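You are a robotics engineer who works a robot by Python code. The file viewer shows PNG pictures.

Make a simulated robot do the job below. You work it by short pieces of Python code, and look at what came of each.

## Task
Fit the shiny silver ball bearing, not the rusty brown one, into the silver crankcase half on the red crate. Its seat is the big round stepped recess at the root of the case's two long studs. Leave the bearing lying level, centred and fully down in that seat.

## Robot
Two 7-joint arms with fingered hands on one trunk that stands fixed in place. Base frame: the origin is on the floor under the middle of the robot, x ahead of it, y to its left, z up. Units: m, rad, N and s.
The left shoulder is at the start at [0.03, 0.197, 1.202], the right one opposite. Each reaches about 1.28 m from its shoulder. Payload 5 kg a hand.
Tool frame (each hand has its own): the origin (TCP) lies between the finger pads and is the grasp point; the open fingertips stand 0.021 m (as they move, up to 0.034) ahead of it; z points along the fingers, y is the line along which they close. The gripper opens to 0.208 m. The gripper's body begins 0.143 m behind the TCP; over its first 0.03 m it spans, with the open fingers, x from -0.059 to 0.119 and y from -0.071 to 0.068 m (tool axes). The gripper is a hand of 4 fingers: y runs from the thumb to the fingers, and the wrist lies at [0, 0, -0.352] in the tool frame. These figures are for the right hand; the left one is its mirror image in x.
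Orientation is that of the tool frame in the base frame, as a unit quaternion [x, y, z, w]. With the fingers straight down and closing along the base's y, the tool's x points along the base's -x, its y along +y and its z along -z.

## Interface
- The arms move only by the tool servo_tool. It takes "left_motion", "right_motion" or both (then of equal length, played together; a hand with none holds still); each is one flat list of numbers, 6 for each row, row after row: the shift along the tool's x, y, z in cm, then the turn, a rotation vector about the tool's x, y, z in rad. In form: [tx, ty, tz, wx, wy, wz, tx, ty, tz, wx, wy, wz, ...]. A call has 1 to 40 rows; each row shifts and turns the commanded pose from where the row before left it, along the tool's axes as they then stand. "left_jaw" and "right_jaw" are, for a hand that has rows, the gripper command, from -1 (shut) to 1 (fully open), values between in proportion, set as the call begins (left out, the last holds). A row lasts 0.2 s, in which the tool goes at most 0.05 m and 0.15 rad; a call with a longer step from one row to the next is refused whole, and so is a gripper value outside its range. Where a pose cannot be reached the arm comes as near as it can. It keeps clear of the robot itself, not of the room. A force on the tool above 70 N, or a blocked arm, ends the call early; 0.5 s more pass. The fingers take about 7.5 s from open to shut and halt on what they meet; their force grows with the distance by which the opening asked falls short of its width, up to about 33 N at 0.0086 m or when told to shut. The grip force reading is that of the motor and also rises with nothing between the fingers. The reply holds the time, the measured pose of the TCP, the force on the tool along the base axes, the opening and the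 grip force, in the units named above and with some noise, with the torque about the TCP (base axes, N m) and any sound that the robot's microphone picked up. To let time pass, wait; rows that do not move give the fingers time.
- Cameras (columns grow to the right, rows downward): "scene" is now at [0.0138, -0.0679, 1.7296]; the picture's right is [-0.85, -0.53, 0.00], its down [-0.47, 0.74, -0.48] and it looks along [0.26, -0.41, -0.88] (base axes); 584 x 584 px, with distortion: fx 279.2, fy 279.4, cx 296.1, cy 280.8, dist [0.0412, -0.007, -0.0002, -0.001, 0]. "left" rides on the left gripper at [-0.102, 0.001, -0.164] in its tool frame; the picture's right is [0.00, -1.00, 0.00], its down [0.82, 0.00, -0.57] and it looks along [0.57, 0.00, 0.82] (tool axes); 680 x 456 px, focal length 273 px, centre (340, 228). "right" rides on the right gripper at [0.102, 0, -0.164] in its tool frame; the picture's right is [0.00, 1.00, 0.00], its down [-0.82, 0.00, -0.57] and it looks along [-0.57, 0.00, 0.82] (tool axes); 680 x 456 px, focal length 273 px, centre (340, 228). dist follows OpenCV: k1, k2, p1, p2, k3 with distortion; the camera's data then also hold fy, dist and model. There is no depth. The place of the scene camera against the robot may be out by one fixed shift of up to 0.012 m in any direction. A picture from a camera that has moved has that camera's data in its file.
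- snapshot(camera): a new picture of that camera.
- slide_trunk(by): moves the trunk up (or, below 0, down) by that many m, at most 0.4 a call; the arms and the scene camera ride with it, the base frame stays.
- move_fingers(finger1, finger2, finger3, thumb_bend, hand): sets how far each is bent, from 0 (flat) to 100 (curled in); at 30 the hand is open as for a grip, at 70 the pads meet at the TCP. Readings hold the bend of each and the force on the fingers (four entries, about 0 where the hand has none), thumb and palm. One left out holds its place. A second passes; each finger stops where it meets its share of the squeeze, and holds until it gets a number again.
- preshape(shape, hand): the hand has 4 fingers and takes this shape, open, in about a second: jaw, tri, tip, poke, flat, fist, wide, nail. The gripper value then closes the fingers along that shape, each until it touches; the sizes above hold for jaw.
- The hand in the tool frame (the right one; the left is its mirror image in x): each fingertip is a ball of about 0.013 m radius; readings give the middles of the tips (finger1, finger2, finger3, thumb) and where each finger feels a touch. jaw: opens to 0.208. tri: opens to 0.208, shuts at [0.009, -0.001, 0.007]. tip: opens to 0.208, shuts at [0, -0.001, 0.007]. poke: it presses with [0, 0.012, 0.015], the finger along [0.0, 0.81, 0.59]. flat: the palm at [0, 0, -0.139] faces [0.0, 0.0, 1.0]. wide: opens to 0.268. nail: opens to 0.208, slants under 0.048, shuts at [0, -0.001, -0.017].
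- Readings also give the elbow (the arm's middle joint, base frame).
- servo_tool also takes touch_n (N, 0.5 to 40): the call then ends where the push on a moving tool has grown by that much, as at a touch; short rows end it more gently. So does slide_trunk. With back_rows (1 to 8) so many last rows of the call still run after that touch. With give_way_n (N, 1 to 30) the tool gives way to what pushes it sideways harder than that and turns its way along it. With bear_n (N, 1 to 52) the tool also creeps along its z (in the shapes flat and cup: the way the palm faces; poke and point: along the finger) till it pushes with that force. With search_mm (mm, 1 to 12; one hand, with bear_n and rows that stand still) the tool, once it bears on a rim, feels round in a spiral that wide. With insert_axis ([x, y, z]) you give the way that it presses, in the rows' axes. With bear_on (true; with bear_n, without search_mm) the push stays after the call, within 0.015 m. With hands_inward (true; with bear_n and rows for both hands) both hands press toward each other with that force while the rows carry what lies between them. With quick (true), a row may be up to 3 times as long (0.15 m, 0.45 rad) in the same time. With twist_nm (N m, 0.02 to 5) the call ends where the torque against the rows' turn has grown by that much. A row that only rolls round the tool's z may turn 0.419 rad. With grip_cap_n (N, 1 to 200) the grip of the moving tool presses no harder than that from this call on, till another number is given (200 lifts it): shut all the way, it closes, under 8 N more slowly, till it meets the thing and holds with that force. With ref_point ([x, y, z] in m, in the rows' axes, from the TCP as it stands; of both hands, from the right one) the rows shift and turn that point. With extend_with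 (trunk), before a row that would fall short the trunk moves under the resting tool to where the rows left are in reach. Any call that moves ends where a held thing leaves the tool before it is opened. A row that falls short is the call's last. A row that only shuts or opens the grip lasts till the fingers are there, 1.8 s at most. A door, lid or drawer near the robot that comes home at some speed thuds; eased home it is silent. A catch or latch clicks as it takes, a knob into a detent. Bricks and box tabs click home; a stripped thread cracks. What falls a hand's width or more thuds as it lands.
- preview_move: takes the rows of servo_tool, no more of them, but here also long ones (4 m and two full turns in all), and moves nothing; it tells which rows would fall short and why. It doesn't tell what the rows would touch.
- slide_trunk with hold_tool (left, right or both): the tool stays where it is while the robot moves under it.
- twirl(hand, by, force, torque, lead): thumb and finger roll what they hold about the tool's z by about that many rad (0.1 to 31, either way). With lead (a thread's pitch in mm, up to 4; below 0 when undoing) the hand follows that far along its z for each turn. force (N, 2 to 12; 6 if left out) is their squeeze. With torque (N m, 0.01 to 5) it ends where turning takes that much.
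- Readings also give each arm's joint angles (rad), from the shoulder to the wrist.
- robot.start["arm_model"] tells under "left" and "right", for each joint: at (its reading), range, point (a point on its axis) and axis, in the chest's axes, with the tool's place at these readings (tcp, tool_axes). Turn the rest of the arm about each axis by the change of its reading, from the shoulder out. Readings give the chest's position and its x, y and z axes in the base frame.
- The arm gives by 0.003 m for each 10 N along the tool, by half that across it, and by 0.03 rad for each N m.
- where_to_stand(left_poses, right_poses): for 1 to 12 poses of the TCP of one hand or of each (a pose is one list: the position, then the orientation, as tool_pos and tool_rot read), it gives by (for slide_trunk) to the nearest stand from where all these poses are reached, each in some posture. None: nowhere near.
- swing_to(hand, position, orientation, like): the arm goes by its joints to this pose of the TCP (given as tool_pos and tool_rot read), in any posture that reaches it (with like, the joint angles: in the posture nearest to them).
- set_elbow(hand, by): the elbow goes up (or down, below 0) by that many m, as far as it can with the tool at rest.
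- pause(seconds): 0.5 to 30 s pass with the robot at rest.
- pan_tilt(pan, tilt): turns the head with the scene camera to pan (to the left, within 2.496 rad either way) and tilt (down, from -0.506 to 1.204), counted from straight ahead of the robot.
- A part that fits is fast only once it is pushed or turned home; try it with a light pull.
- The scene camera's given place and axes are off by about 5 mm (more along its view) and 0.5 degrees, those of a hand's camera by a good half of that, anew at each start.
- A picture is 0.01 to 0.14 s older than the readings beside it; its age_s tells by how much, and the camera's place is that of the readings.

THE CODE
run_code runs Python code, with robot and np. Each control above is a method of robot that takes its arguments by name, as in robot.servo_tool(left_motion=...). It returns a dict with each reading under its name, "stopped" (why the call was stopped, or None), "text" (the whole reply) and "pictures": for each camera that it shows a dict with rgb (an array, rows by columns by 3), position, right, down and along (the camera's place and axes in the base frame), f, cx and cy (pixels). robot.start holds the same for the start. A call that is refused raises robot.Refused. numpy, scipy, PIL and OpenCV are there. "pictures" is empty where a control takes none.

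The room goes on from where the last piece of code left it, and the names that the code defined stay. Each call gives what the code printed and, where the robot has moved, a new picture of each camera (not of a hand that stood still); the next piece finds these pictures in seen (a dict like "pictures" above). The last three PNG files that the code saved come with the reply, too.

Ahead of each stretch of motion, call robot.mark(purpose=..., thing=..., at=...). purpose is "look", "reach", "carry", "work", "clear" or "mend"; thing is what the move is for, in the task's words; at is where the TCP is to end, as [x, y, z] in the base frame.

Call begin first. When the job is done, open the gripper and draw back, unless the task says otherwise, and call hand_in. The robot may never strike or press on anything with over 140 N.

Request:
begin()

```text
The code runs in /workdir/runs/start0.
t: 0.0
left_tool_pos: [0.6477, -0.0791, 0.5404]
left_tool_rot: [0.0, 1.0, 0.0, -0.001]
left_wrist_force: [-0.4, -0.4, -0.2]
left_ft_torque: [0.0, 0.01, -0.01]
left_width: 0.2078
left_finger_force: 0.0
left_shape: jaw
left_bend: [30.0, 30.0, 30.0, 30.0]
left_finger forces: [0.0, 0.1, 0.0, 0.1, 0.0, 0.0]
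left_fingertips: [[-0.0366, 0.1178, 0.008], [0.0, 0.117, 0.0077], [0.0366, 0.1173, 0.0085], [-0.0003, -0.1194, 0.0058]]
left_joint angles: [-0.504, 1.452, -0.353, 1.477, 0.094, 0.372, 1.915]
left_elbow: [0.4576, -0.0034, 1.2921]
right_tool_pos: [0.0421, -0.7612, 0.4389]
right_tool_rot: [0.0, 1.0, 0.0, -0.001]
right_wrist_force: [0.0, -0.6, -0.4]
right_ft_torque: [0.01, -0.02, 0.02]
right_width: 0.2078
right_finger_force: 0.0
right_shape: jaw
right_bend: [30.0, 30.0, 30.0, 30.0]
right_finger forces: [0.1, 0.0, 0.1, 0.0, 0.0, 0.1]
right_fingertips: [[0.037, 0.1159, 0.0092], [0.0001, 0.1154, 0.0096], [-0.0368, 0.1165, 0.0092], [0.0, -0.1189, 0.0063]]
right_joint angles: [1.23, 1.134, -0.454, 1.634, -1.696, -0.34, -1.162]
right_elbow: [0.1648, -0.6593, 1.2111]
trunk travel left (down, up): [-0.054, 0.436]
chest position: [0.0033, -0.0044, 1.2006]
chest axes: [[1.0, 0.0, -0.0028], [0.0, 1.0, 0.0034], [0.0028, -0.0034, 1.0]]
head pan, tilt: [-1.012, 1.063]
at 0 s; pictures: scene, right, left
```

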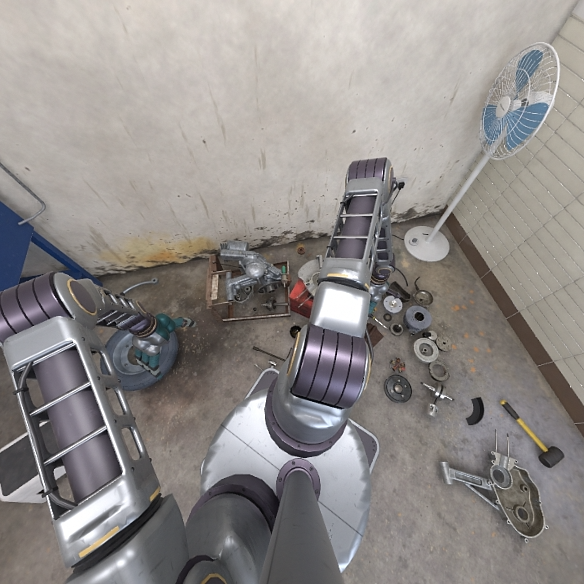

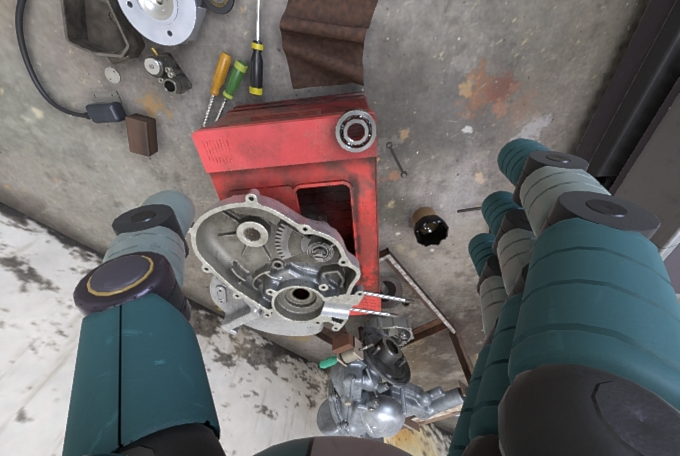

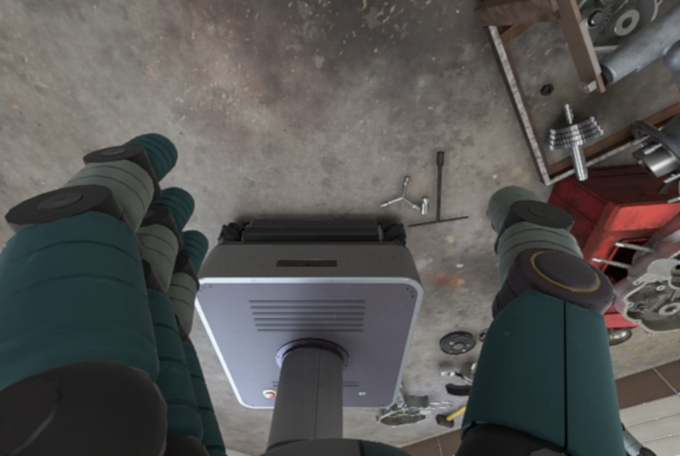

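```python
from PIL import Image
import cv2
print(robot.start.keys())
P=robot.start['pictures']
for k,v in P.items():
    print(k,{a:(b if a!='rgb' else b.shape) for a,b in v.items()})
print(robot.start['arm_model'])
def crop(p,box,s,name):
    im=Image.fromarray(p['rgb'] if isinstance(p,dict) else p).crop(box)
    im=im.resize((int(im.width*s),int(im.height*s)),Image.BICUBIC); im.save(name)
crop(P['right'],(170,80,430,360),4,'a.png')
crop(P['scene'],(260,220,480,440),5,'b.png')
crop(P['left'],(480,120,680,400),4,'c.png')
```

```text
dict_keys(['stopped', 'text', 't', 'left_tool_pos', 'left_tool_rot', 'left_wrist_force', 'left_ft_torque', 'left_width', 'left_finger_force', 'left_shape', 'left_bend', 'left_finger forces', 'left_fingertips', 'left_joint angles', 'left_elbow', 'right_tool_pos', 'right_tool_rot', 'right_wrist_force', 'right_ft_torque', 'right_width', 'right_finger_force', 'right_shape', 'right_bend', 'right_finger forces', 'right_fingertips', 'right_joint angles', 'right_elbow', 'trunk travel left (down, up)', 'chest position', 'chest axes', 'head pan, tilt', 'pictures', 'arm_model'])
scene {'position': array([ 0.0138, -0.0679,  1.7296]), 'right': array([-8.477e-01, -5.305e-01,  5.000e-04]), 'down': array([-0.465 ,  0.7425, -0.482 ]), 'along': array([ 0.2553, -0.4089, -0.8761]), 'f': 279.2, 'cx': 296.1, 'cy': 280.8, 'fy': 279.4, 'dist': array([ 0.0412, -0.007 , -0.0002, -0.001 ,  0.    ]), 'model': 'radial', 'age_s': 0.022, 'rgb': (584, 584, 3)}
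right {'position': array([-0.0584, -0.7622,  0.6046]), 'right': array([4.6e-03, 1.0e+00, 1.0e-04]), 'down': array([ 0.821 , -0.0038,  0.5709]), 'along': array([ 0.5709, -0.0025, -0.821 ]), 'f': 273.2, 'cx': 340.0, 'cy': 228.0, 'age_s': 0.03, 'rgb': (456, 680, 3)}
left {'position': array([ 0.7495, -0.0792,  0.7061]), 'right': array([ 5.6e-03, -1.0e+00, -2.0e-04]), 'down': array([-0.8195, -0.0047,  0.5731]), 'along': array([-0.5731, -0.003 , -0.8195]), 'f': 273.2, 'cx': 340.0, 'cy': 228.0, 'age_s': 0.034, 'rgb': (456, 680, 3)}
{'left': {'at': [-0.5044, 1.45281, -0.35168, 1.47655, 0.09442, 0.3721, 1.91445], 'range': [[-2.25147, 2.25147], [-1.46608, 2.05949], [-2.56563, 2.56563], [0.03491, 2.56563], [-2.86234, 2.86234], [-2.00713, 2.00713], [-3.00197, 3.00197]], 'point': [[0.0271, 0.1394, -0.1659], [0.0267, 0.201, 0.0011], [0.1513, 0.1422, 0.0412], [0.4537, 0.0012, 0.0932], [0.5389, -0.0341, -0.0222], [0.6429, -0.0725, -0.3013], [0.6432, -0.0729, -0.3713]], 'axis': [[-0.0026, 0.3461, 0.9382], [0.4841, 0.8214, -0.3017], [-0.8686, 0.4095, -0.279], [0.4181, 0.9079, 0.0309], [-0.3465, 0.128, 0.9293], [0.337, 0.9415, -0.004], [-0.0046, 0.0059, 1.0]], 'slides': [False, False, False, False, False, False, False], 'tcp': [0.6445, -0.0746, -0.6534], 'tool_axes': [[-1.0, 0.0001, -0.0046], [0.0001, 1.0, -0.0059], [0.0046, -0.0059, -1.0]]}, 'right': {'at': [1.22976, 1.13516, -0.45361, 1.6331, -1.69663, -0.33982, -1.16326], 'range': [[-2.25147, 2.25147], [-1.46608, 2.05949], [-2.56563, 2.56563], [0.03491, 2.56563], [-2.86234, 2.86234], [-2.00713, 2.00713], [-3.00197, 3.00197]], 'point': [[0.0271, -0.1323, -0.165], [0.0267, -0.1928, 0.0025], [0.0701, -0.3287, 0.0179], [0.1594, -0.6543, 0.0134], [0.129, -0.7151, -0.1178], [0.0383, -0.7565, -0.401], [0.0386, -0.7569, -0.471]], 'axis': [[0.0026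, 0.3397, -0.9405], [0.9421, 0.3146, 0.1162], [0.3029, -0.9469, 0.1075], [0.9099, 0.2538, -0.3283], [-0.3019, -0.1379, -0.9433], [-0.3967, 0.9179, -0.0073], [0.0043, -0.0061, -1.0]], 'slides': [False, False, False, False, False, False, False], 'tcp': [0.0399, -0.7586, -0.7532], 'tool_axes': [[-1.0, -0.0003, -0.0043], [-0.0002, 1.0, -0.0061], [0.0043, -0.0061, -1.0]]}}
at 0 s; pictures: a.png, b.png, c.png
```

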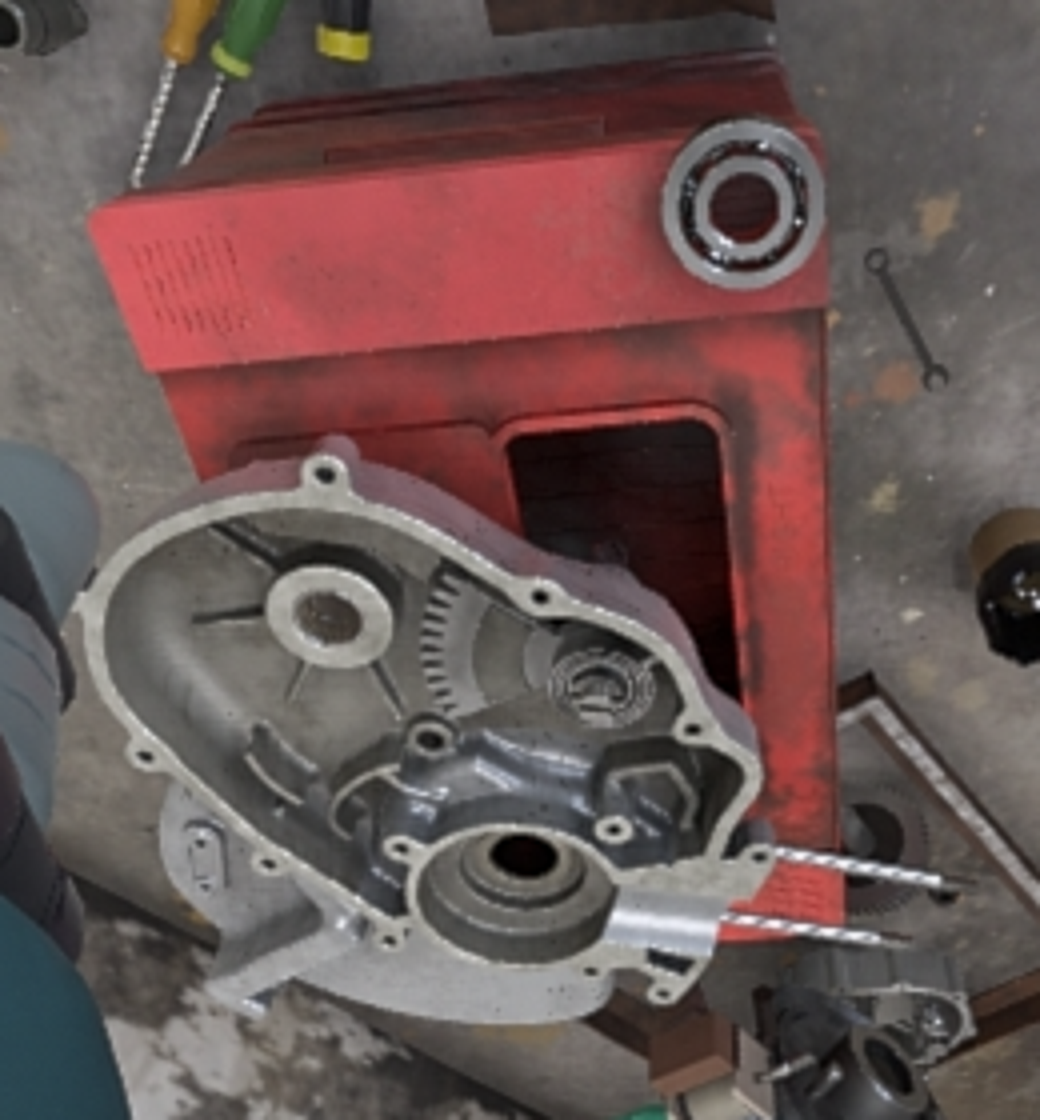

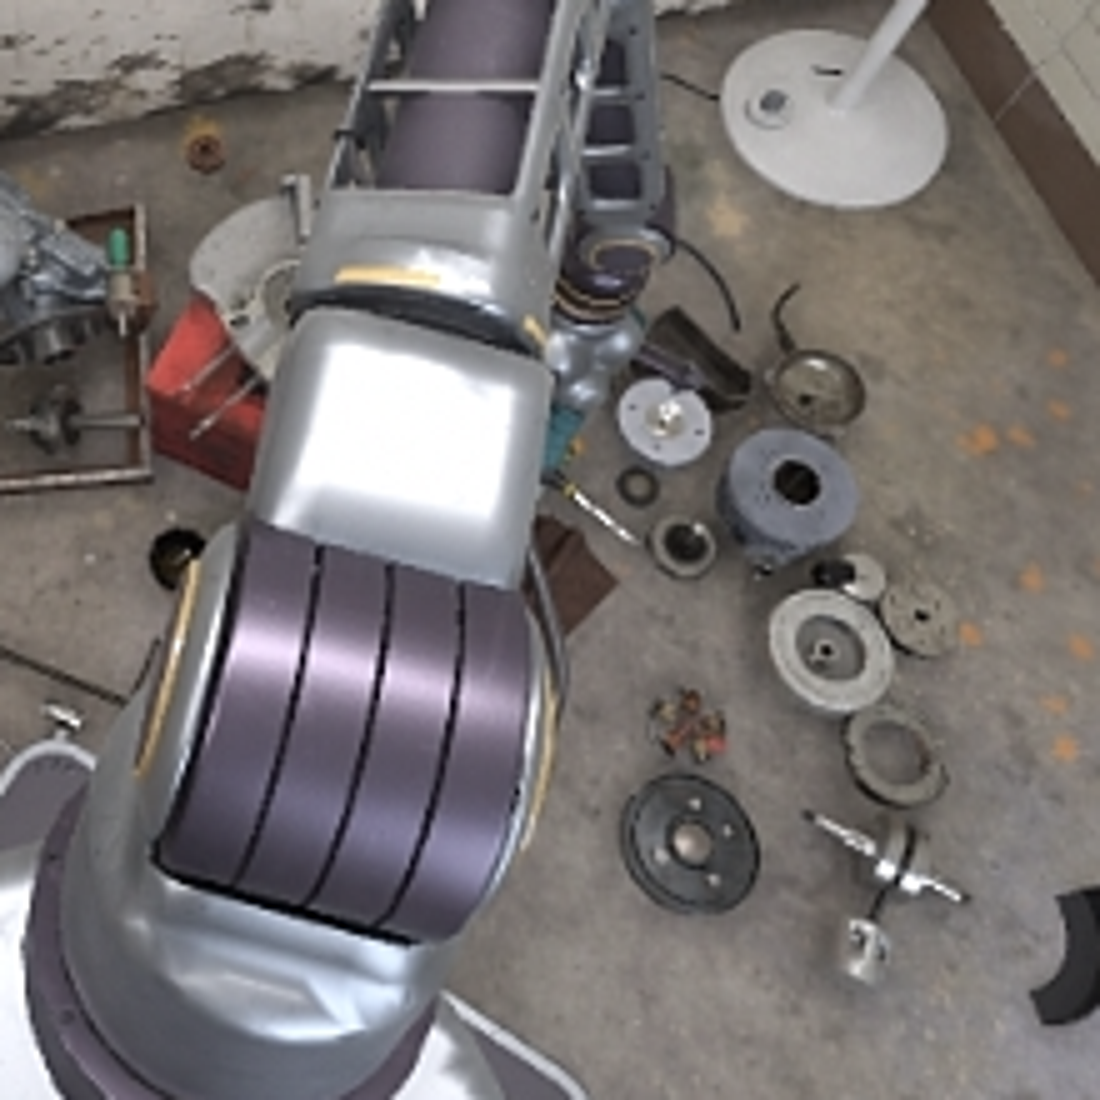

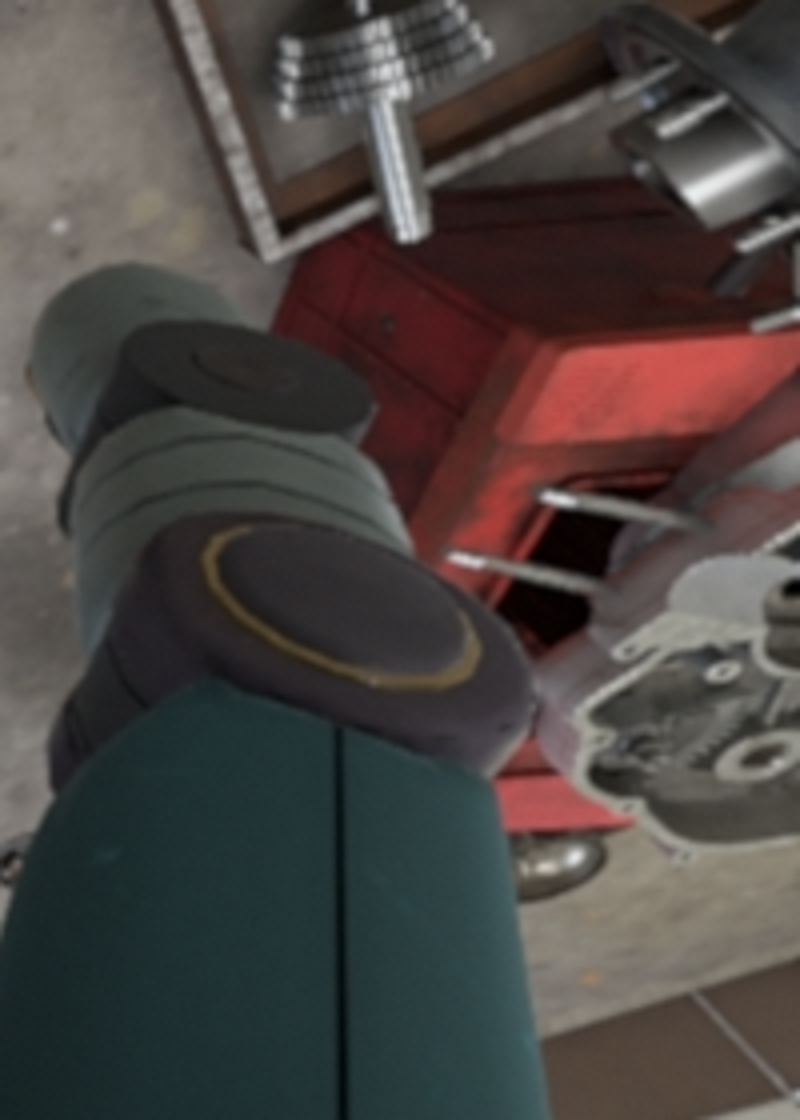

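```python
from scipy.spatial.transform import Rotation as R
def ray(p,u,v):
    if 'dist' in p:
        K=np.array([[p['f'],0,p['cx']],[0,p.get('fy',p['f']),p['cy']],[0,0,1]])
        x,y=cv2.undistortPoints(np.array([[[u,v]]],float),K,np.array(p['dist']))[0,0]
    else:
        x=(u-p['cx'])/p['f']; y=(v-p['cy'])/p['f']
    d=np.array(p['along'])+x*np.array(p['right'])+y*np.array(p['down'])
    return np.array(p['position']),d/np.linalg.norm(d)
def proj(p,X):
    X=np.atleast_2d(X)-np.array(p['position'])
    c=np.stack([X@np.array(p['right']),X@np.array(p['down']),X@np.array(p['along'])],1)
    if 'dist' in p:
        K=np.array([[p['f'],0,p['cx']],[0,p.get('fy',p['f']),p['cy']],[0,0,1]])
        return cv2.projectPoints(c,np.zeros(3),np.zeros(3),K,np.array(p['dist']))[0][:,0]
    return np.stack([p['cx']+p['f']*c[:,0]/c[:,2],p['cy']+p['f']*c[:,1]/c[:,2]],1)
def tri(obs):
    A=np.zeros((3,3));b=np.zeros(3);rs=[]
    for p,u,v in obs:
        o,d=ray(p,u,v);M=np.eye(3)-np.outer(d,d);A+=M;b+=M@o;rs.append((o,M))
    X=np.linalg.solve(A,b)
    return X,[round(float(np.linalg.norm(M@(X-o))),4) for o,M in rs]
def onz(p,u,v,z):
    o,d=ray(p,u,v);return o+d*(z-o[2])/d[2]
np.set_printoptions(precision=4,suppress=True)
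r,l,s=P['right'],P['left'],P['scene']
print(tri([(r,411,302),(l,592,259),(s,298,307.5)]))
print(tri([(r,398,315),(l,614.5,244),(s,296.5,298.5)]))
crop(r,(260,250,420,350),7,'a.png')
crop(r,(320,95,390,165),12,'b.png')
crop(s,(280,235,335,325),12,'c.png')
```

```text
(array([ 0.3514, -0.625 ,  0.2548]), [0.006, 0.0074, 0.0133])
(array([ 0.3883, -0.6552,  0.257 ]), [0.0066, 0.0086, 0.0097])
at 0 s; pictures: a.png, b.png, c.png
```

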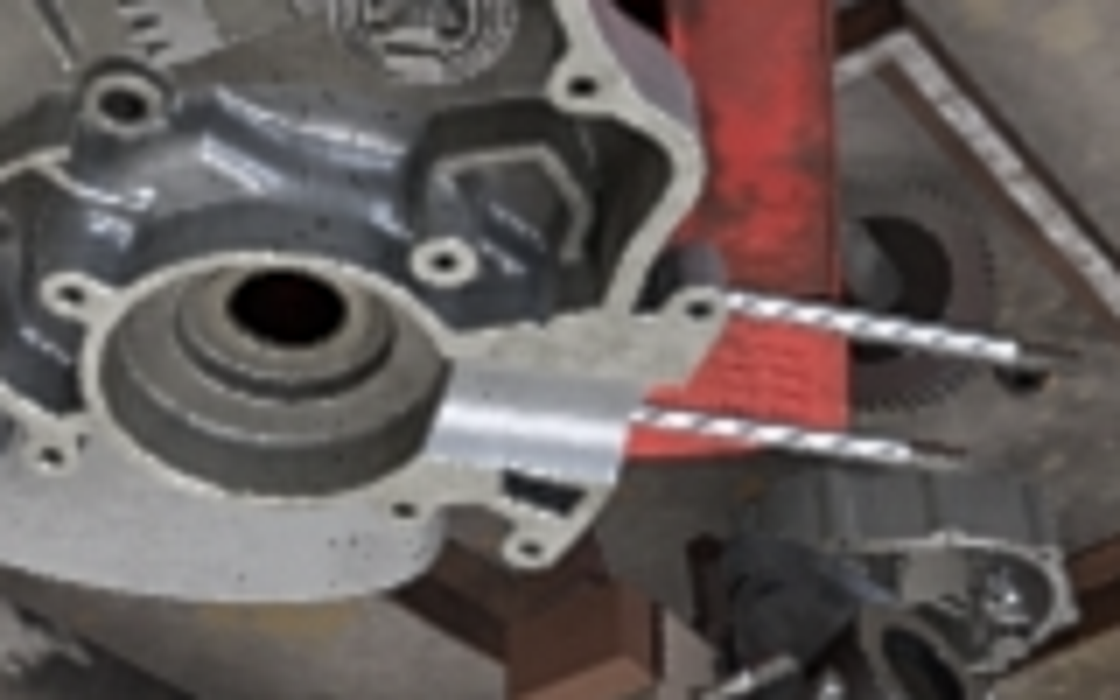

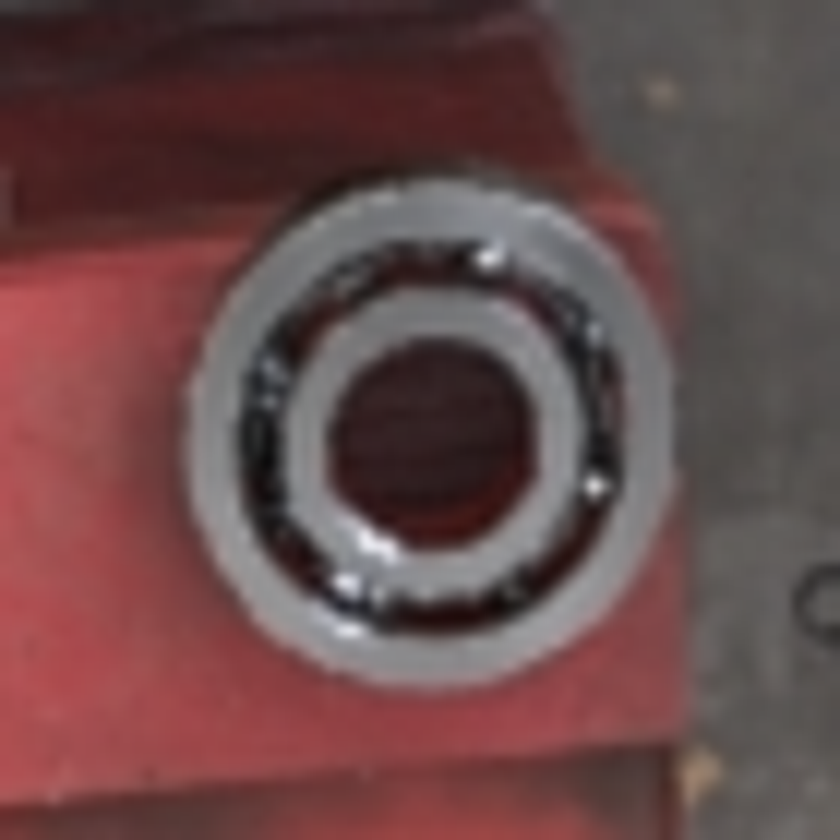

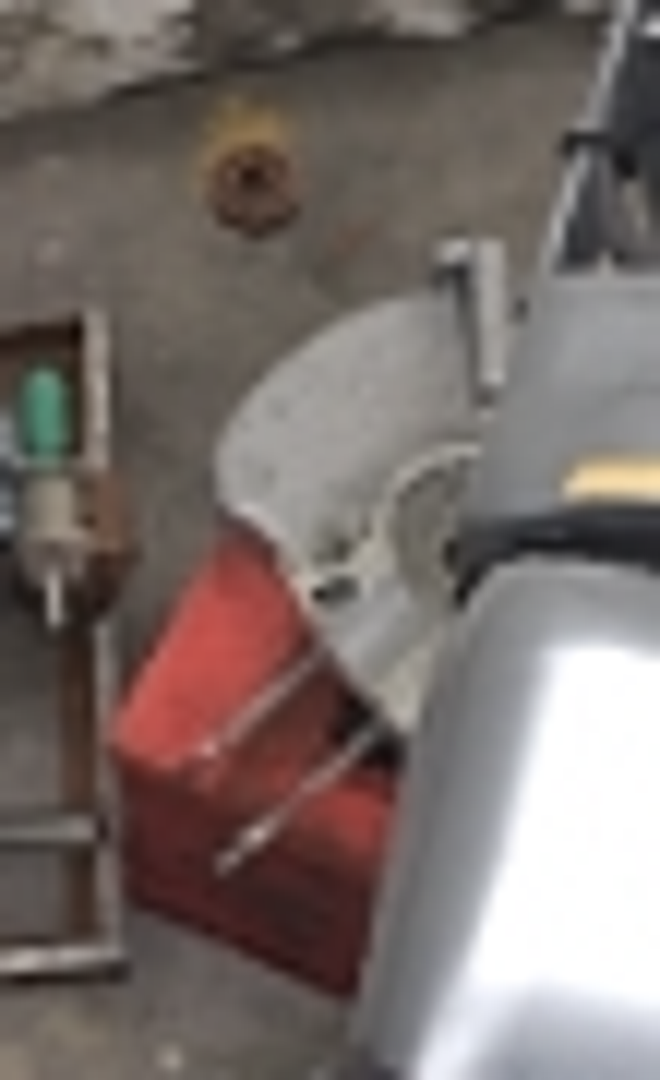

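```python
for a,b in [((360,294),(637,282.5)),((323.3,287.4),(660.5,288)),((252.5,233.75),(670.5,310)),((343.25,262),(630,305)),((305.25,229.25),(637.5,321)),((251.25,198),(651.5,333)),((381.4,311.4),(616,205))]:
    print(tri([(r,*a),(l,*b)]))
print(tri([(r,381.4,311.4),(l,616,205),(s,289.3,297.3)]))
for z in (0.18,0.2,0.22,0.24):
    c=onz(r,355.9,131.2,z); print(z,c,np.linalg.norm(onz(r,335.4,131.2,z)-onz(r,376.2,131.2,z)),np.linalg.norm(onz(r,355.9,110,z)-onz(r,355.9,152.4,z)))
for z in (0.26,0.28,0.3):
    print(z,onz(r,299,304,z),np.linalg.norm(onz(r,274.3,304,z)-onz(r,324.3,304,z)))
```

```text
(array([ 0.3096, -0.7313,  0.2813]), [0.0034, 0.0034])
(array([ 0.2929, -0.7945,  0.2813]), [0.0033, 0.0033])
(array([ 0.1942, -0.9029,  0.2622]), [0.0047, 0.0047])
(array([ 0.235 , -0.7609,  0.2817]), [0.0037, 0.0037])
(array([ 0.1733, -0.8173,  0.2803]), [0.0048, 0.0048])
(array([ 0.1223, -0.8871,  0.2788]), [0.005, 0.005])
(array([ 0.4581, -0.6699,  0.199 ]), [0.0008, 0.0008])
(array([ 0.4486, -0.6701,  0.1971]), [0.0069, 0.009, 0.0139])
0.18 [ 0.0579 -0.7385  0.18  ] 0.06196894945564222 0.06308469401889827
0.2 [ 0.0524 -0.7396  0.2   ] 0.059050016367764524 0.060113205840900207
0.22 [ 0.0469 -0.7408  0.22  ] 0.05613108327988682 0.05714171766290218
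0.24 [ 0.0415 -0.7419  0.24  ] 0.053212150192009346 0.054170229484904124
0.26 [ 0.3572 -0.8421  0.26  ] 0.09523808397267264
0.28 [ 0.3331 -0.8375  0.28  ] 0.08971062698064282
0.3 [ 0.3089 -0.8329  0.3   ] 0.0841831699886131
at 0 s; pictures: none, as the robot has not moved
```

```python
def px(x,y): return 260+x/7-0.5,250+y/7-0.5
from scipy.optimize import least_squares
def fitc(pts):
    pts=np.array(pts)[:,:2]
    f=lambda q:np.linalg.norm(pts-q[:2],axis=1)-q[2]
    o=least_squares(f,[*pts.mean(0),0.03]);return o.x,np.abs(o.fun).max()
rim=[(100,372),(112,420),(160,465),(220,490),(280,496),(340,488),(400,460),(450,362),(420,315),(370,280),(290,264),(210,275),(150,303),(115,338)]
c,e=fitc([onz(r,*px(*q),0.281) for q in rim]);print('rim',c,e)
sets={'floor1':[(118,350),(135,390),(180,425),(230,442),(285,446),(340,438),(400,410),(435,375)],
'edge2':[(178,320),(190,358),(230,388),(285,399),(340,390),(380,365),(396,330)],
'floor2':[(190,320),(215,355),(250,372),(290,377),(330,370),(370,347),(388,318)],
'hole':[(228,308),(245,335),(287,347),(330,335),(347,308),(330,280),(245,282)]}
for k,v in sets.items():
    for z in (0.265,0.26,0.255,0.25,0.245,0.24,0.235):
        print(k,z,*fitc([onz(r,*px(*q),z) for q in v]))
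```

```text
rim [ 0.3337 -0.837   0.0448] 0.002873614539501322
floor1 0.265 [ 0.3358 -0.8404  0.0427] 0.0012630254819591819
floor1 0.26 [ 0.3416 -0.8415  0.0433] 0.0012816212641118194
floor1 0.255 [ 0.3474 -0.8427  0.0439] 0.0013002170456536746
floor1 0.25 [ 0.3532 -0.8438  0.0446] 0.0013188128267685728
floor1 0.245 [ 0.359  -0.845   0.0452] 0.0013374086075612288
floor1 0.24 [ 0.3649 -0.8461  0.0458] 0.0013560043896879911
floor1 0.235 [ 0.3707 -0.8473  0.0465] 0.0013746001705610272
edge2 0.265 [ 0.33   -0.8369  0.0284] 0.0006977600741120936
edge2 0.26 [ 0.3357 -0.838   0.0288] 0.0007080333377198003
edge2 0.255 [ 0.3414 -0.8391  0.0293] 0.0007183066014661774
edge2 0.25 [ 0.3471 -0.8402  0.0297] 0.0007285798652365179
edge2 0.245 [ 0.3529 -0.8413  0.0301] 0.0007388531290079513
edge2 0.24 [ 0.3586 -0.8424  0.0305] 0.0007491263929067932
edge2 0.235 [ 0.3643 -0.8435  0.0309] 0.0007593996563821336
floor2 0.265 [ 0.3232 -0.8362  0.026 ] 0.0006856930075782725
floor2 0.26 [ 0.3289 -0.8373  0.0264] 0.0006957886054209522
floor2 0.255 [ 0.3345 -0.8384  0.0268] 0.000705884203012333
floor2 0.25 [ 0.3401 -0.8395  0.0272] 0.0007159798007445768
floor2 0.245 [ 0.3457 -0.8406  0.0276] 0.0007260753983902996
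floor2 0.24 [ 0.3513 -0.8417  0.028 ] 0.0007361709960791961
floor2 0.235 [ 0.357  -0.8428  0.0283] 0.0007462665938177716
hole 0.265 [ 0.3225 -0.8355  0.0152] 0.0009669096450588988
hole 0.26 [ 0.3281 -0.8365  0.0154] 0.0009811456512606228
hole 0.255 [ 0.3337 -0.8376  0.0156] 0.0009953816577858172
hole 0.25 [ 0.3393 -0.8387  0.0158] 0.0010096176639787305
hole 0.245 [ 0.3449 -0.8398  0.0161] 0.0010238536701853759
hole 0.24 [ 0.3505 -0.8408  0.0163] 0.0010380896765272256
hole 0.235 [ 0.3562 -0.8419  0.0165] 0.0010523256829112863
at 0 s; pictures: none, as the robot has not moved
```

```python
def snap(cam,n=4):
    ps=[robot.snapshot(camera=cam) for _ in range(n)]
    p=dict(ps[-1]['pictures'][cam])
    p['rgb']=np.mean([q['pictures'][cam]['rgb'].astype(float) for q in ps],0).round().astype(np.uint8)
    for k in ('position','right','down','along'):
        p[k]=np.mean([q['pictures'][cam][k] for q in ps],0)
    p['_last']=ps[-1]
    p['_pos']=[q['pictures'][cam]['position'] for q in ps]
    return p
r0=snap('right',6)
print(r0['_last']['text']); print(r0['_pos'])
crop(r0,(180,90,420,350),4.5,'a.png')
print(robot.where_to_stand(right_poses=[[0.048,-0.741,0.22,0,1,0,0],[0.334,-0.83,0.28,0.087,0.996,0,0],[0.334,-0.83,0.36,0.087,0.996,0,0]])['text'])
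# stud direction and the half-pipe
for a,b in [((725,300),(1075,355)),((632,412),(962,455))]:
    A=onz(r,*px(*a),0.256);B=onz(r,*px(*b),0.256);print(A,B,np.degrees(np.arctan2(*(B-A)[:2])))
for q in [(452,362),(645,385),(420,460),(615,485)]:
    print(onz(r,*px(*q),0.281))
```

```text
taken
[array([-0.0584, -0.7622,  0.6046]), array([-0.0584, -0.7622,  0.6046]), array([-0.0584, -0.7622,  0.6046]), array([-0.0584, -0.7622,  0.6046]), array([-0.0584, -0.7622,  0.6046]), array([-0.0584, -0.7622,  0.6046])]
by: None
[ 0.3299 -0.721   0.256 ] [ 0.3521 -0.6249  0.256 ] 13.02569728196053
[ 0.3753 -0.745   0.256 ] [ 0.3945 -0.6508  0.256 ] 11.508742046843572
[ 0.3246 -0.7921  0.281 ]
[ 0.3337 -0.7431  0.281 ]
[ 0.3634 -0.8021  0.281 ]
[ 0.3742 -0.7503  0.281 ]
at 0 s; pictures: scene, a.png
```

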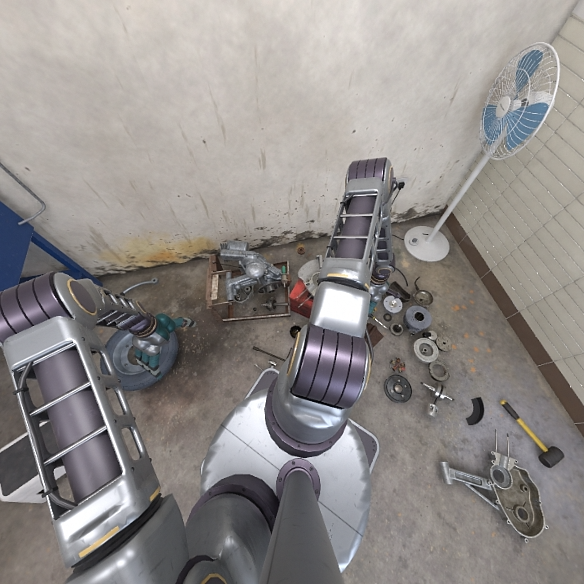

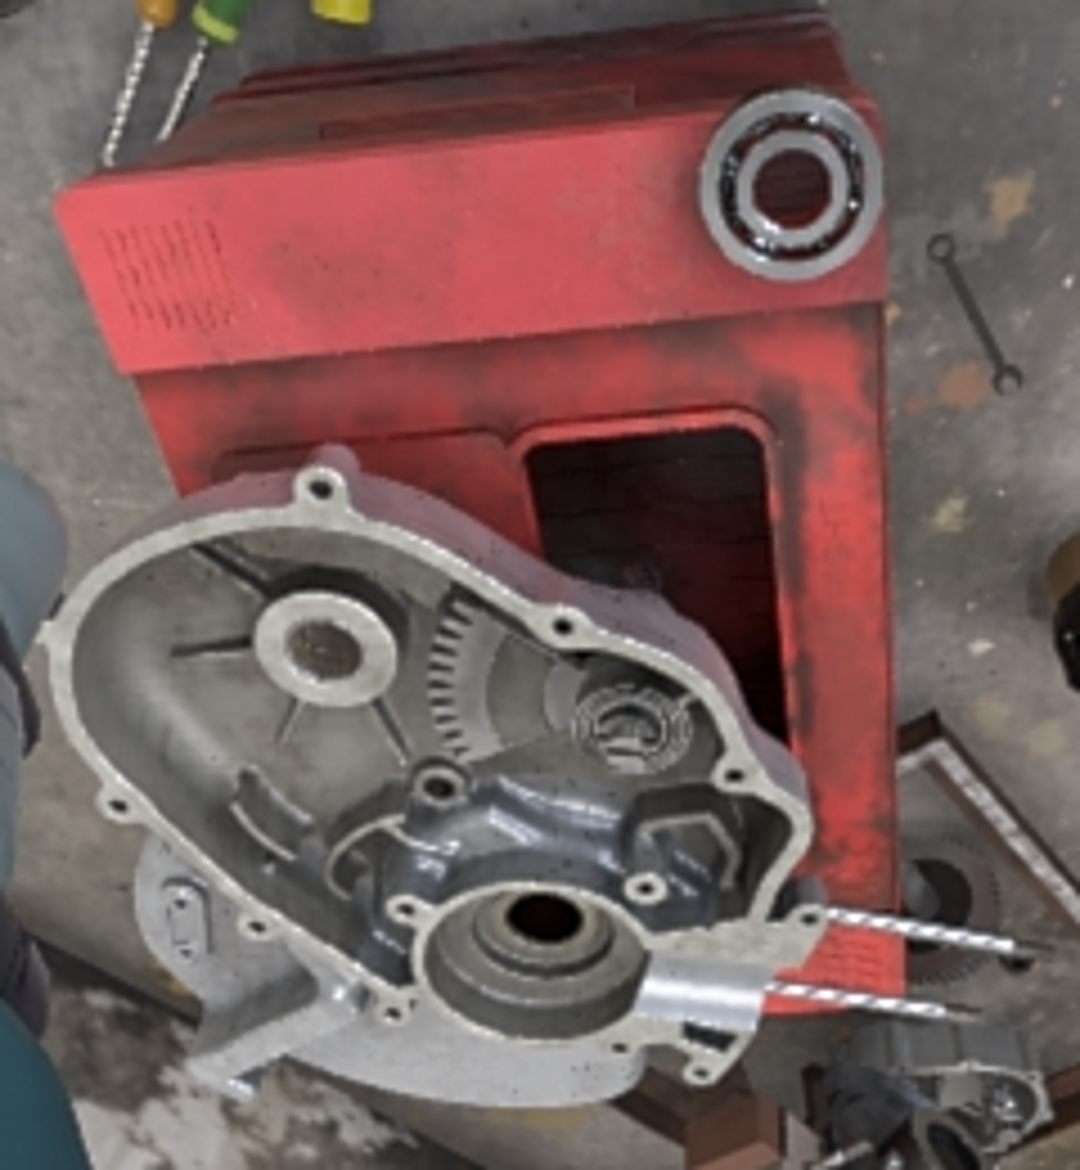

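```python
R0=R.from_quat([0,1,0,0])
def Ry(deg): return R.from_euler('z',deg,degrees=True)*R0
for pos,yaw in [([0.048,-0.741,0.22],0),([0.048,-0.741,0.22],-12),([0.334,-0.83,0.28],-12),([0.334,-0.837,0.27],-12),([0.334,-0.83,0.28],0),([0.334,-0.83,0.28],168),([0.334,-0.83,0.36],-12)]:
    o=robot.where_to_stand(right_poses=[[*pos,*map(float,Ry(yaw).as_quat())]]);print(pos,yaw,o['text'])
def rows_between(poses):
    out=[]
    for (p0,q0),(p1,q1) in zip(poses[:-1],poses[1:]):
        out+=list(q0.inv().apply(np.array(p1)-np.array(p0))*100)+list((q0.inv()*q1).as_rotvec())
    return [float(x) for x in out]
st=robot.start
cur=(np.array(st['right_tool_pos']),R.from_quat(st['right_tool_rot']))
o=robot.preview_move(right_motion=rows_between([cur,([0.048,-0.741,0.22],Ry(-12)),([0.048,-0.741,0.34],Ry(-12)),([0.334,-0.83,0.34],Ry(-12)),([0.334,-0.83,0.28],Ry(-12))]))
print(o['text'])
```

```text
[0.048, -0.741, 0.22] 0 by: 0.0
[0.048, -0.741, 0.22] -12 by: 0.0
[0.334, -0.83, 0.28] -12 by: None
[0.334, -0.837, 0.27] -12 by: None
[0.334, -0.83, 0.28] 0 by: None
[0.334, -0.83, 0.28] 168 by: None
[0.334, -0.83, 0.36] -12 by: 0.0
every row is in reach
right fingertips at the last pose, as now bent (base frame): [[0.322, -0.708, 0.274], [0.358, -0.716, 0.274], [0.394, -0.724, 0.274], [0.309, -0.946, 0.277]]
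at 0 s; pictures: scene
```

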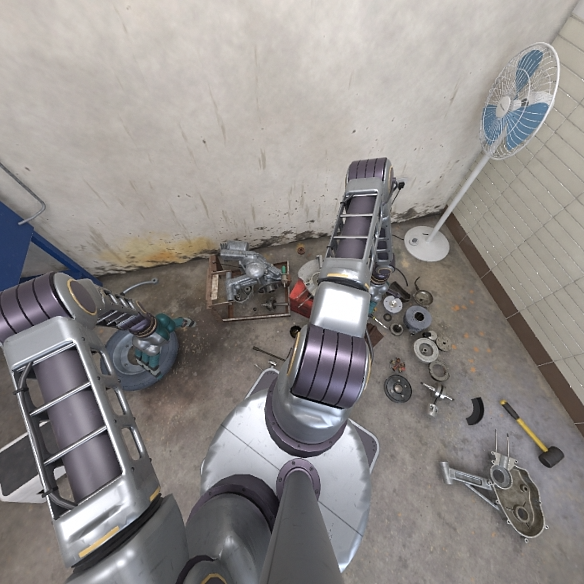

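```python
for z in (0.29,0.30,0.31,0.32,0.33,0.34):
    o=robot.where_to_stand(right_poses=[[0.334,-0.837,z,*map(float,Ry(-12).as_quat())]]);print(z,o['text'])
for z in (0.27,0.26,0.24,0.22,0.2):
    o=robot.preview_move(right_motion=rows_between([cur,([0.334,-0.837,0.34],Ry(-12)),([0.334,-0.837,z],Ry(-12))]))
    print(z,o['text'].split('right fingertips')[0])
```

```text
0.29 by: None
0.3 by: None
0.31 by: None
0.32 by: None
0.33 by: None
0.34 by: 0.0
0.27 every row is in reach

0.26 every row is in reach

0.24 right hand would fall short: row 2 (row 2: the arm is stretched; short by 0.013 m and 0.0 rad; the last pose is in reach with the trunk moved by -0.05 m; with extend_with the robot looks for a place from which the rows are in reach)

0.22 right hand would fall short: row 2 (row 2: the arm is stretched; short by 0.031 m and 0.0 rad; the last pose is in reach with the trunk moved by -0.05 m; with extend_with the robot looks for a place from which the rows are in reach)

0.2 right hand would fall short: row 2 (row 2: the arm is stretched; short by 0.053 m and 0.0 rad; the last pose is in reach with the trunk moved by -0.05 m; with extend_with the robot looks for a place from which the rows are in reach)
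at 0 s; pictures: scene
```

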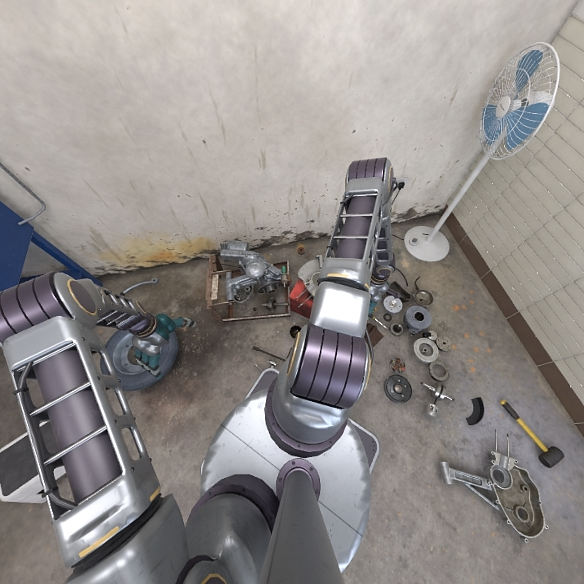

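```python
robot.mark(purpose="reach",thing="shiny silver ball bearing",at=[0.048,-0.741,0.222])
o=robot.slide_trunk(by=-0.05)
o=robot.preshape(shape='tip',hand='right')
print(o['text']); last=o
r1=snap('right',6)
Image.fromarray(r1['rgb']).resize((1360,912),Image.BICUBIC).save('a.png')
```

```text
t: 2.1
left_tool_pos: [0.647, -0.0789, 0.4909]
left_tool_rot: [0.0, 1.0, 0.0, -0.001]
left_wrist_force: [-0.2, 0.9, 1.3]
left_ft_torque: [0.03, 0.02, 0.0]
left_width: 0.2078
left_finger_force: 0.0
left_shape: jaw
left_bend: [30.0, 30.0, 30.0, 30.0]
left_finger forces: [0.0, 0.1, 0.0, 0.1, 0.0, 0.0]
left_fingertips: [[-0.0366, 0.1178, 0.008], [0.0, 0.117, 0.0077], [0.0366, 0.1173, 0.0085], [-0.0003, -0.1194, 0.0058]]
left_joint angles: [-0.503, 1.457, -0.351, 1.471, 0.093, 0.374, 1.916]
left_elbow: [0.4579, -0.0024, 1.2402]
right_tool_pos: [0.0433, -0.7628, 0.3896]
right_tool_rot: [0.0, 1.0, 0.002, 0.0]
right_wrist_force: [0.1, 0.3, -0.3]
right_ft_torque: [0.0, 0.02, 0.0]
right_width: 0.2078
right_finger_force: 0.1
right_shape: tip
right_bend: [1.0, 30.0, 1.0, 24.0]
right_finger forces: [0.1, 0.0, 0.0, 0.1, 0.1, 0.0]
right_fingertips: [[0.0367, 0.1615, -0.0165], [0.0001, 0.1154, 0.0096], [-0.0375, 0.1625, -0.0168], [0.0003, -0.1203, 0.0064]]
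right_joint angles: [1.227, 1.141, -0.457, 1.627, -1.703, -0.344, -1.152]
right_elbow: [0.1618, -0.6558, 1.1613]
trunk travel left (down, up): [-0.004, 0.486]
chest position: [0.0033, -0.0044, 1.1517]
chest axes: [[1.0, 0.0, -0.0028], [0.0, 1.0, 0.0034], [0.0028, -0.0034, 1.0]]
head pan, tilt: [-1.012, 1.063]
at 2 s; pictures: scene, right, left, a.png
```

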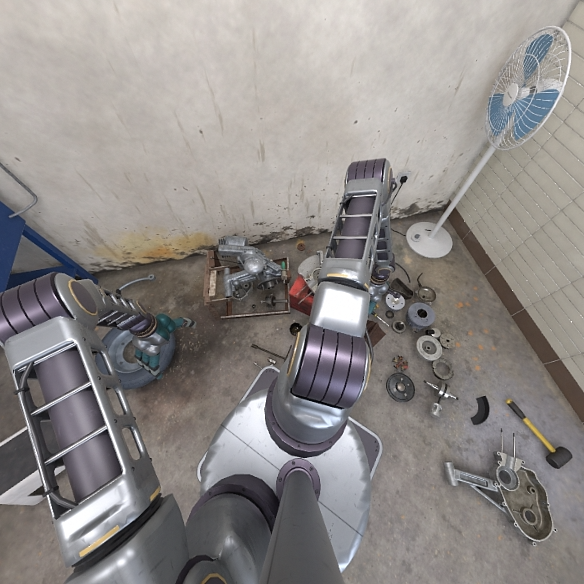

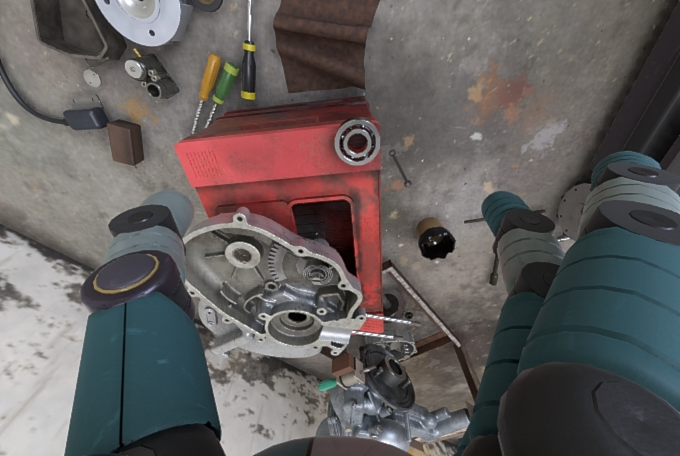

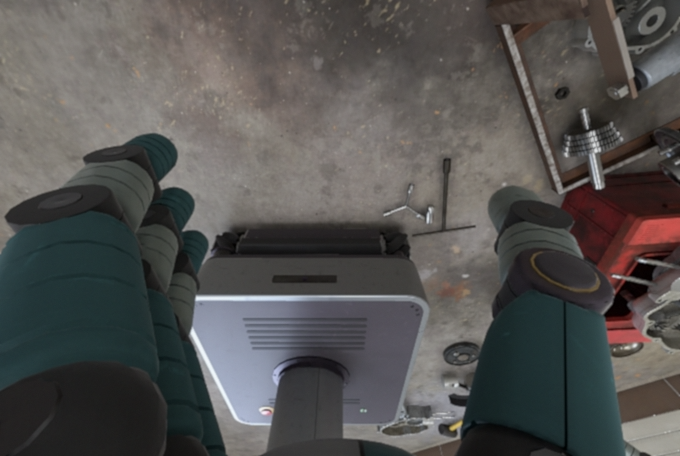

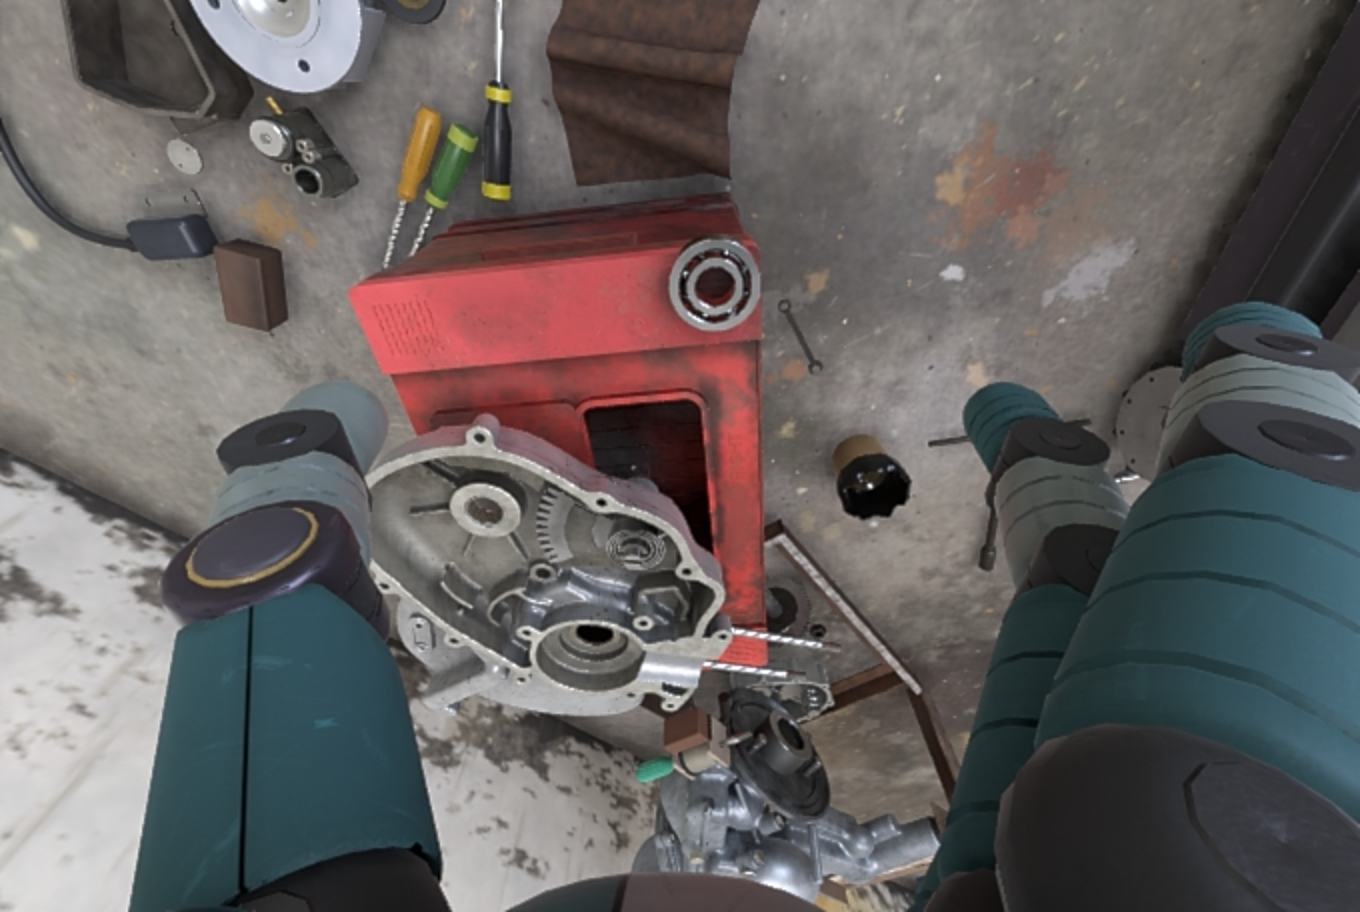

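```python
from scipy.ndimage import map_coordinates, gaussian_filter1d
def circ(c,rad,th): return np.stack([c[0]+rad*np.cos(th),c[1]+rad*np.sin(th),np.full_like(th,c[2])],1)
def ortho(p,c,half=0.05,n=900):
    # top view: image right=+y, down=+x
    g=np.linspace(-half,half,n);X,Y=np.meshgrid(g,g,indexing='ij')
    uv=proj(p,np.stack([c[0]+X.ravel(),c[1]+Y.ravel(),np.full(n*n,c[2])],1))-0.5
    return cv2.remap(p['rgb'],uv[:,0].reshape(n,n).astype(np.float32),uv[:,1].reshape(n,n).astype(np.float32),cv2.INTER_CUBIC)
def match(ps,c,zs,rad,half=0.035,n=140,rin=0):
    g=np.linspace(-half,half,n);X,Y=np.meshgrid(g,g,indexing='ij');m=(np.hypot(X,Y)<rad)&(np.hypot(X,Y)>rin)
    for z in zs:
        uv=proj(ps[0],c)[0];cz=onz(ps[0],*uv,z)
        a,b=[ortho(p,cz,half,n)[...,1].astype(np.float32) for p in ps]
        w=np.eye(2,3,dtype=np.float32)
        try:
            cc,w=cv2.findTransformECC(a,b,w,cv2.MOTION_AFFINE,(3,100,1e-6),m.astype(np.uint8),5)
        except Exception as e: cc=0
        mid=np.array([n/2-.5,n/2-.5,1]);sh=(w@mid-mid[:2])*2*half/(n-1)
        print(round(z,4),cz,round(np.corrcoef(a[m],b[m])[0,1],3),'shift y,x',sh,'scale',w[0,0],w[1,1])
match([r0,r1],onz(r0,355.9,131.2,0.22),np.arange(0.19,0.25,0.01),0.031)
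Image.fromarray(np.hstack([ortho(p,[0.047,-0.741,0.22],0.045,600) for p in (r0,r1)])).save('a.png')
```

```text
0.19 [ 0.0552 -0.7391  0.19  ] 0.706 shift y,x [0.0009 0.0017] scale 1.0130206 1.0165868
0.2 [ 0.0524 -0.7396  0.2   ] 0.773 shift y,x [0.0008 0.0013] scale 1.0099921 1.0131027
0.21 [ 0.0497 -0.7402  0.21  ] 0.827 shift y,x [0.0008 0.0009] scale 1.0066777 1.0097973
0.22 [ 0.0469 -0.7407  0.22  ] 0.87 shift y,x [0.0007 0.0005] scale 1.0035274 1.0077511
0.23 [ 0.0442 -0.7413  0.23  ] 0.894 shift y,x [0.0006 0.0001] scale 0.9981076 1.0031571
0.24 [ 0.0415 -0.7419  0.24  ] 0.888 shift y,x [ 0.0005 -0.0003] scale 0.99337846 0.99907345
at 2 s; pictures: a.png
```

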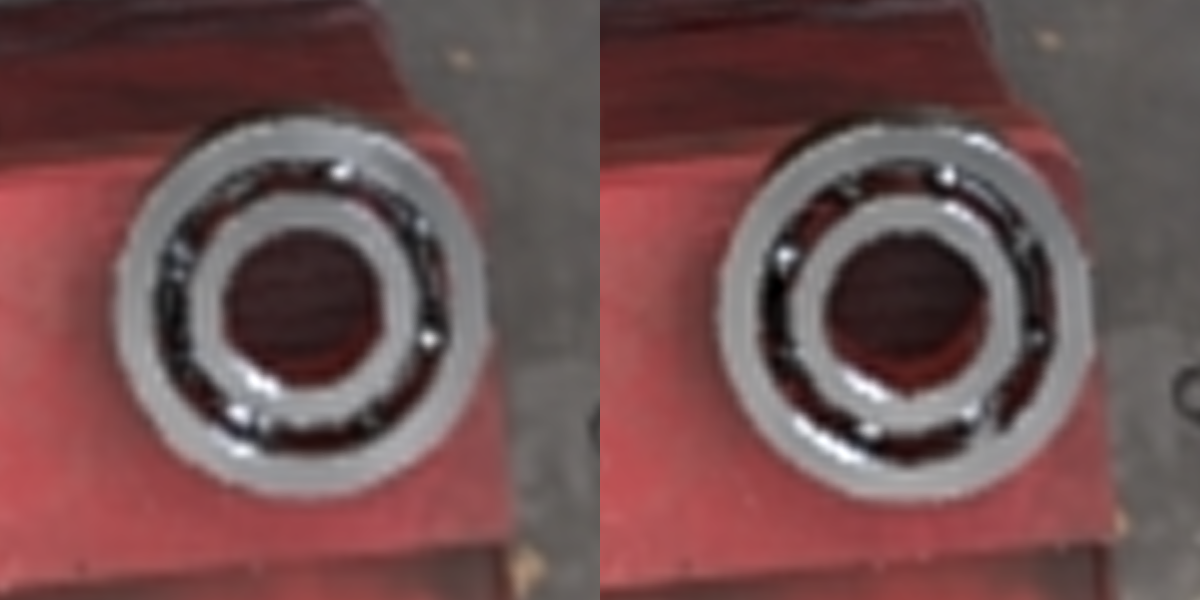

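```python
from scipy.spatial.transform import Slerp
def pose(o): return np.array(o['right_tool_pos']),R.from_quat(o['right_tool_rot'])
def line(a,b,n,ease=True):
    t=np.linspace(0,1,n+1)
    if ease: t=0.5*t+0.5*(3*t**2-2*t**3)
    sl=Slerp([0,1],R.concatenate([a[1],b[1]]))
    return [(np.array(a[0])+(np.array(b[0])-np.array(a[0]))*k,sl(min(max(k,0),1))) for k in t]
def show(o):
    print('stopped:',o['stopped'])
    print('\n'.join(x for x in o['text'].split('\n') if not x.startswith(('left_','chest axes','head'))))
def tips(o):
    p,q=pose(o);return p+q.apply(np.array(o['right_fingertips']))
def jaw(w): return 2*w/0.208-1
last=robot.servo_tool(right_motion=rows_between(line(pose(last),([0.045,-0.741,0.28],R0),18)),right_jaw=jaw(0.085))
show(last);print(tips(last))
r2=snap('right',6)
crop(r2,(220,90,480,330),4,'a.png')
```

```text
stopped: None
t: 6.9
right_tool_pos: [0.0434, -0.7389, 0.2814]
right_tool_rot: [0.0, 1.0, -0.001, 0.001]
right_wrist_force: [-0.9, 0.2, -0.8]
right_ft_torque: [-0.03, -0.03, -0.02]
right_width: 0.0851
right_finger_force: 0.0
right_shape: tip
right_bend: [0.0, 54.0, 1.0, 53.0]
right_finger forces: [0.1, 0.1, 0.0, 0.0, 0.1, 0.0]
right_fingertips: [[0.0366, 0.1636, -0.0187], [0.0001, 0.0546, 0.0088], [-0.0368, 0.1606, -0.0156], [0.0007, -0.0581, 0.006]]
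right_joint angles: [1.29, 1.342, -0.384, 1.449, -1.581, -0.288, -1.251]
right_elbow: [0.1456, -0.6566, 1.0622]
right joints allow a turn about the tool's z of: [4.189, -2.618]
trunk travel left (down, up): [-0.004, 0.486]
chest position: [0.0032, -0.0043, 1.1517]
[[ 0.0068 -0.5753  0.2997]
 [ 0.0433 -0.6843  0.2725]
 [ 0.0802 -0.5783  0.2968]
 [ 0.0427 -0.797   0.2755]]
at 7 s; pictures: scene, right, a.png
```

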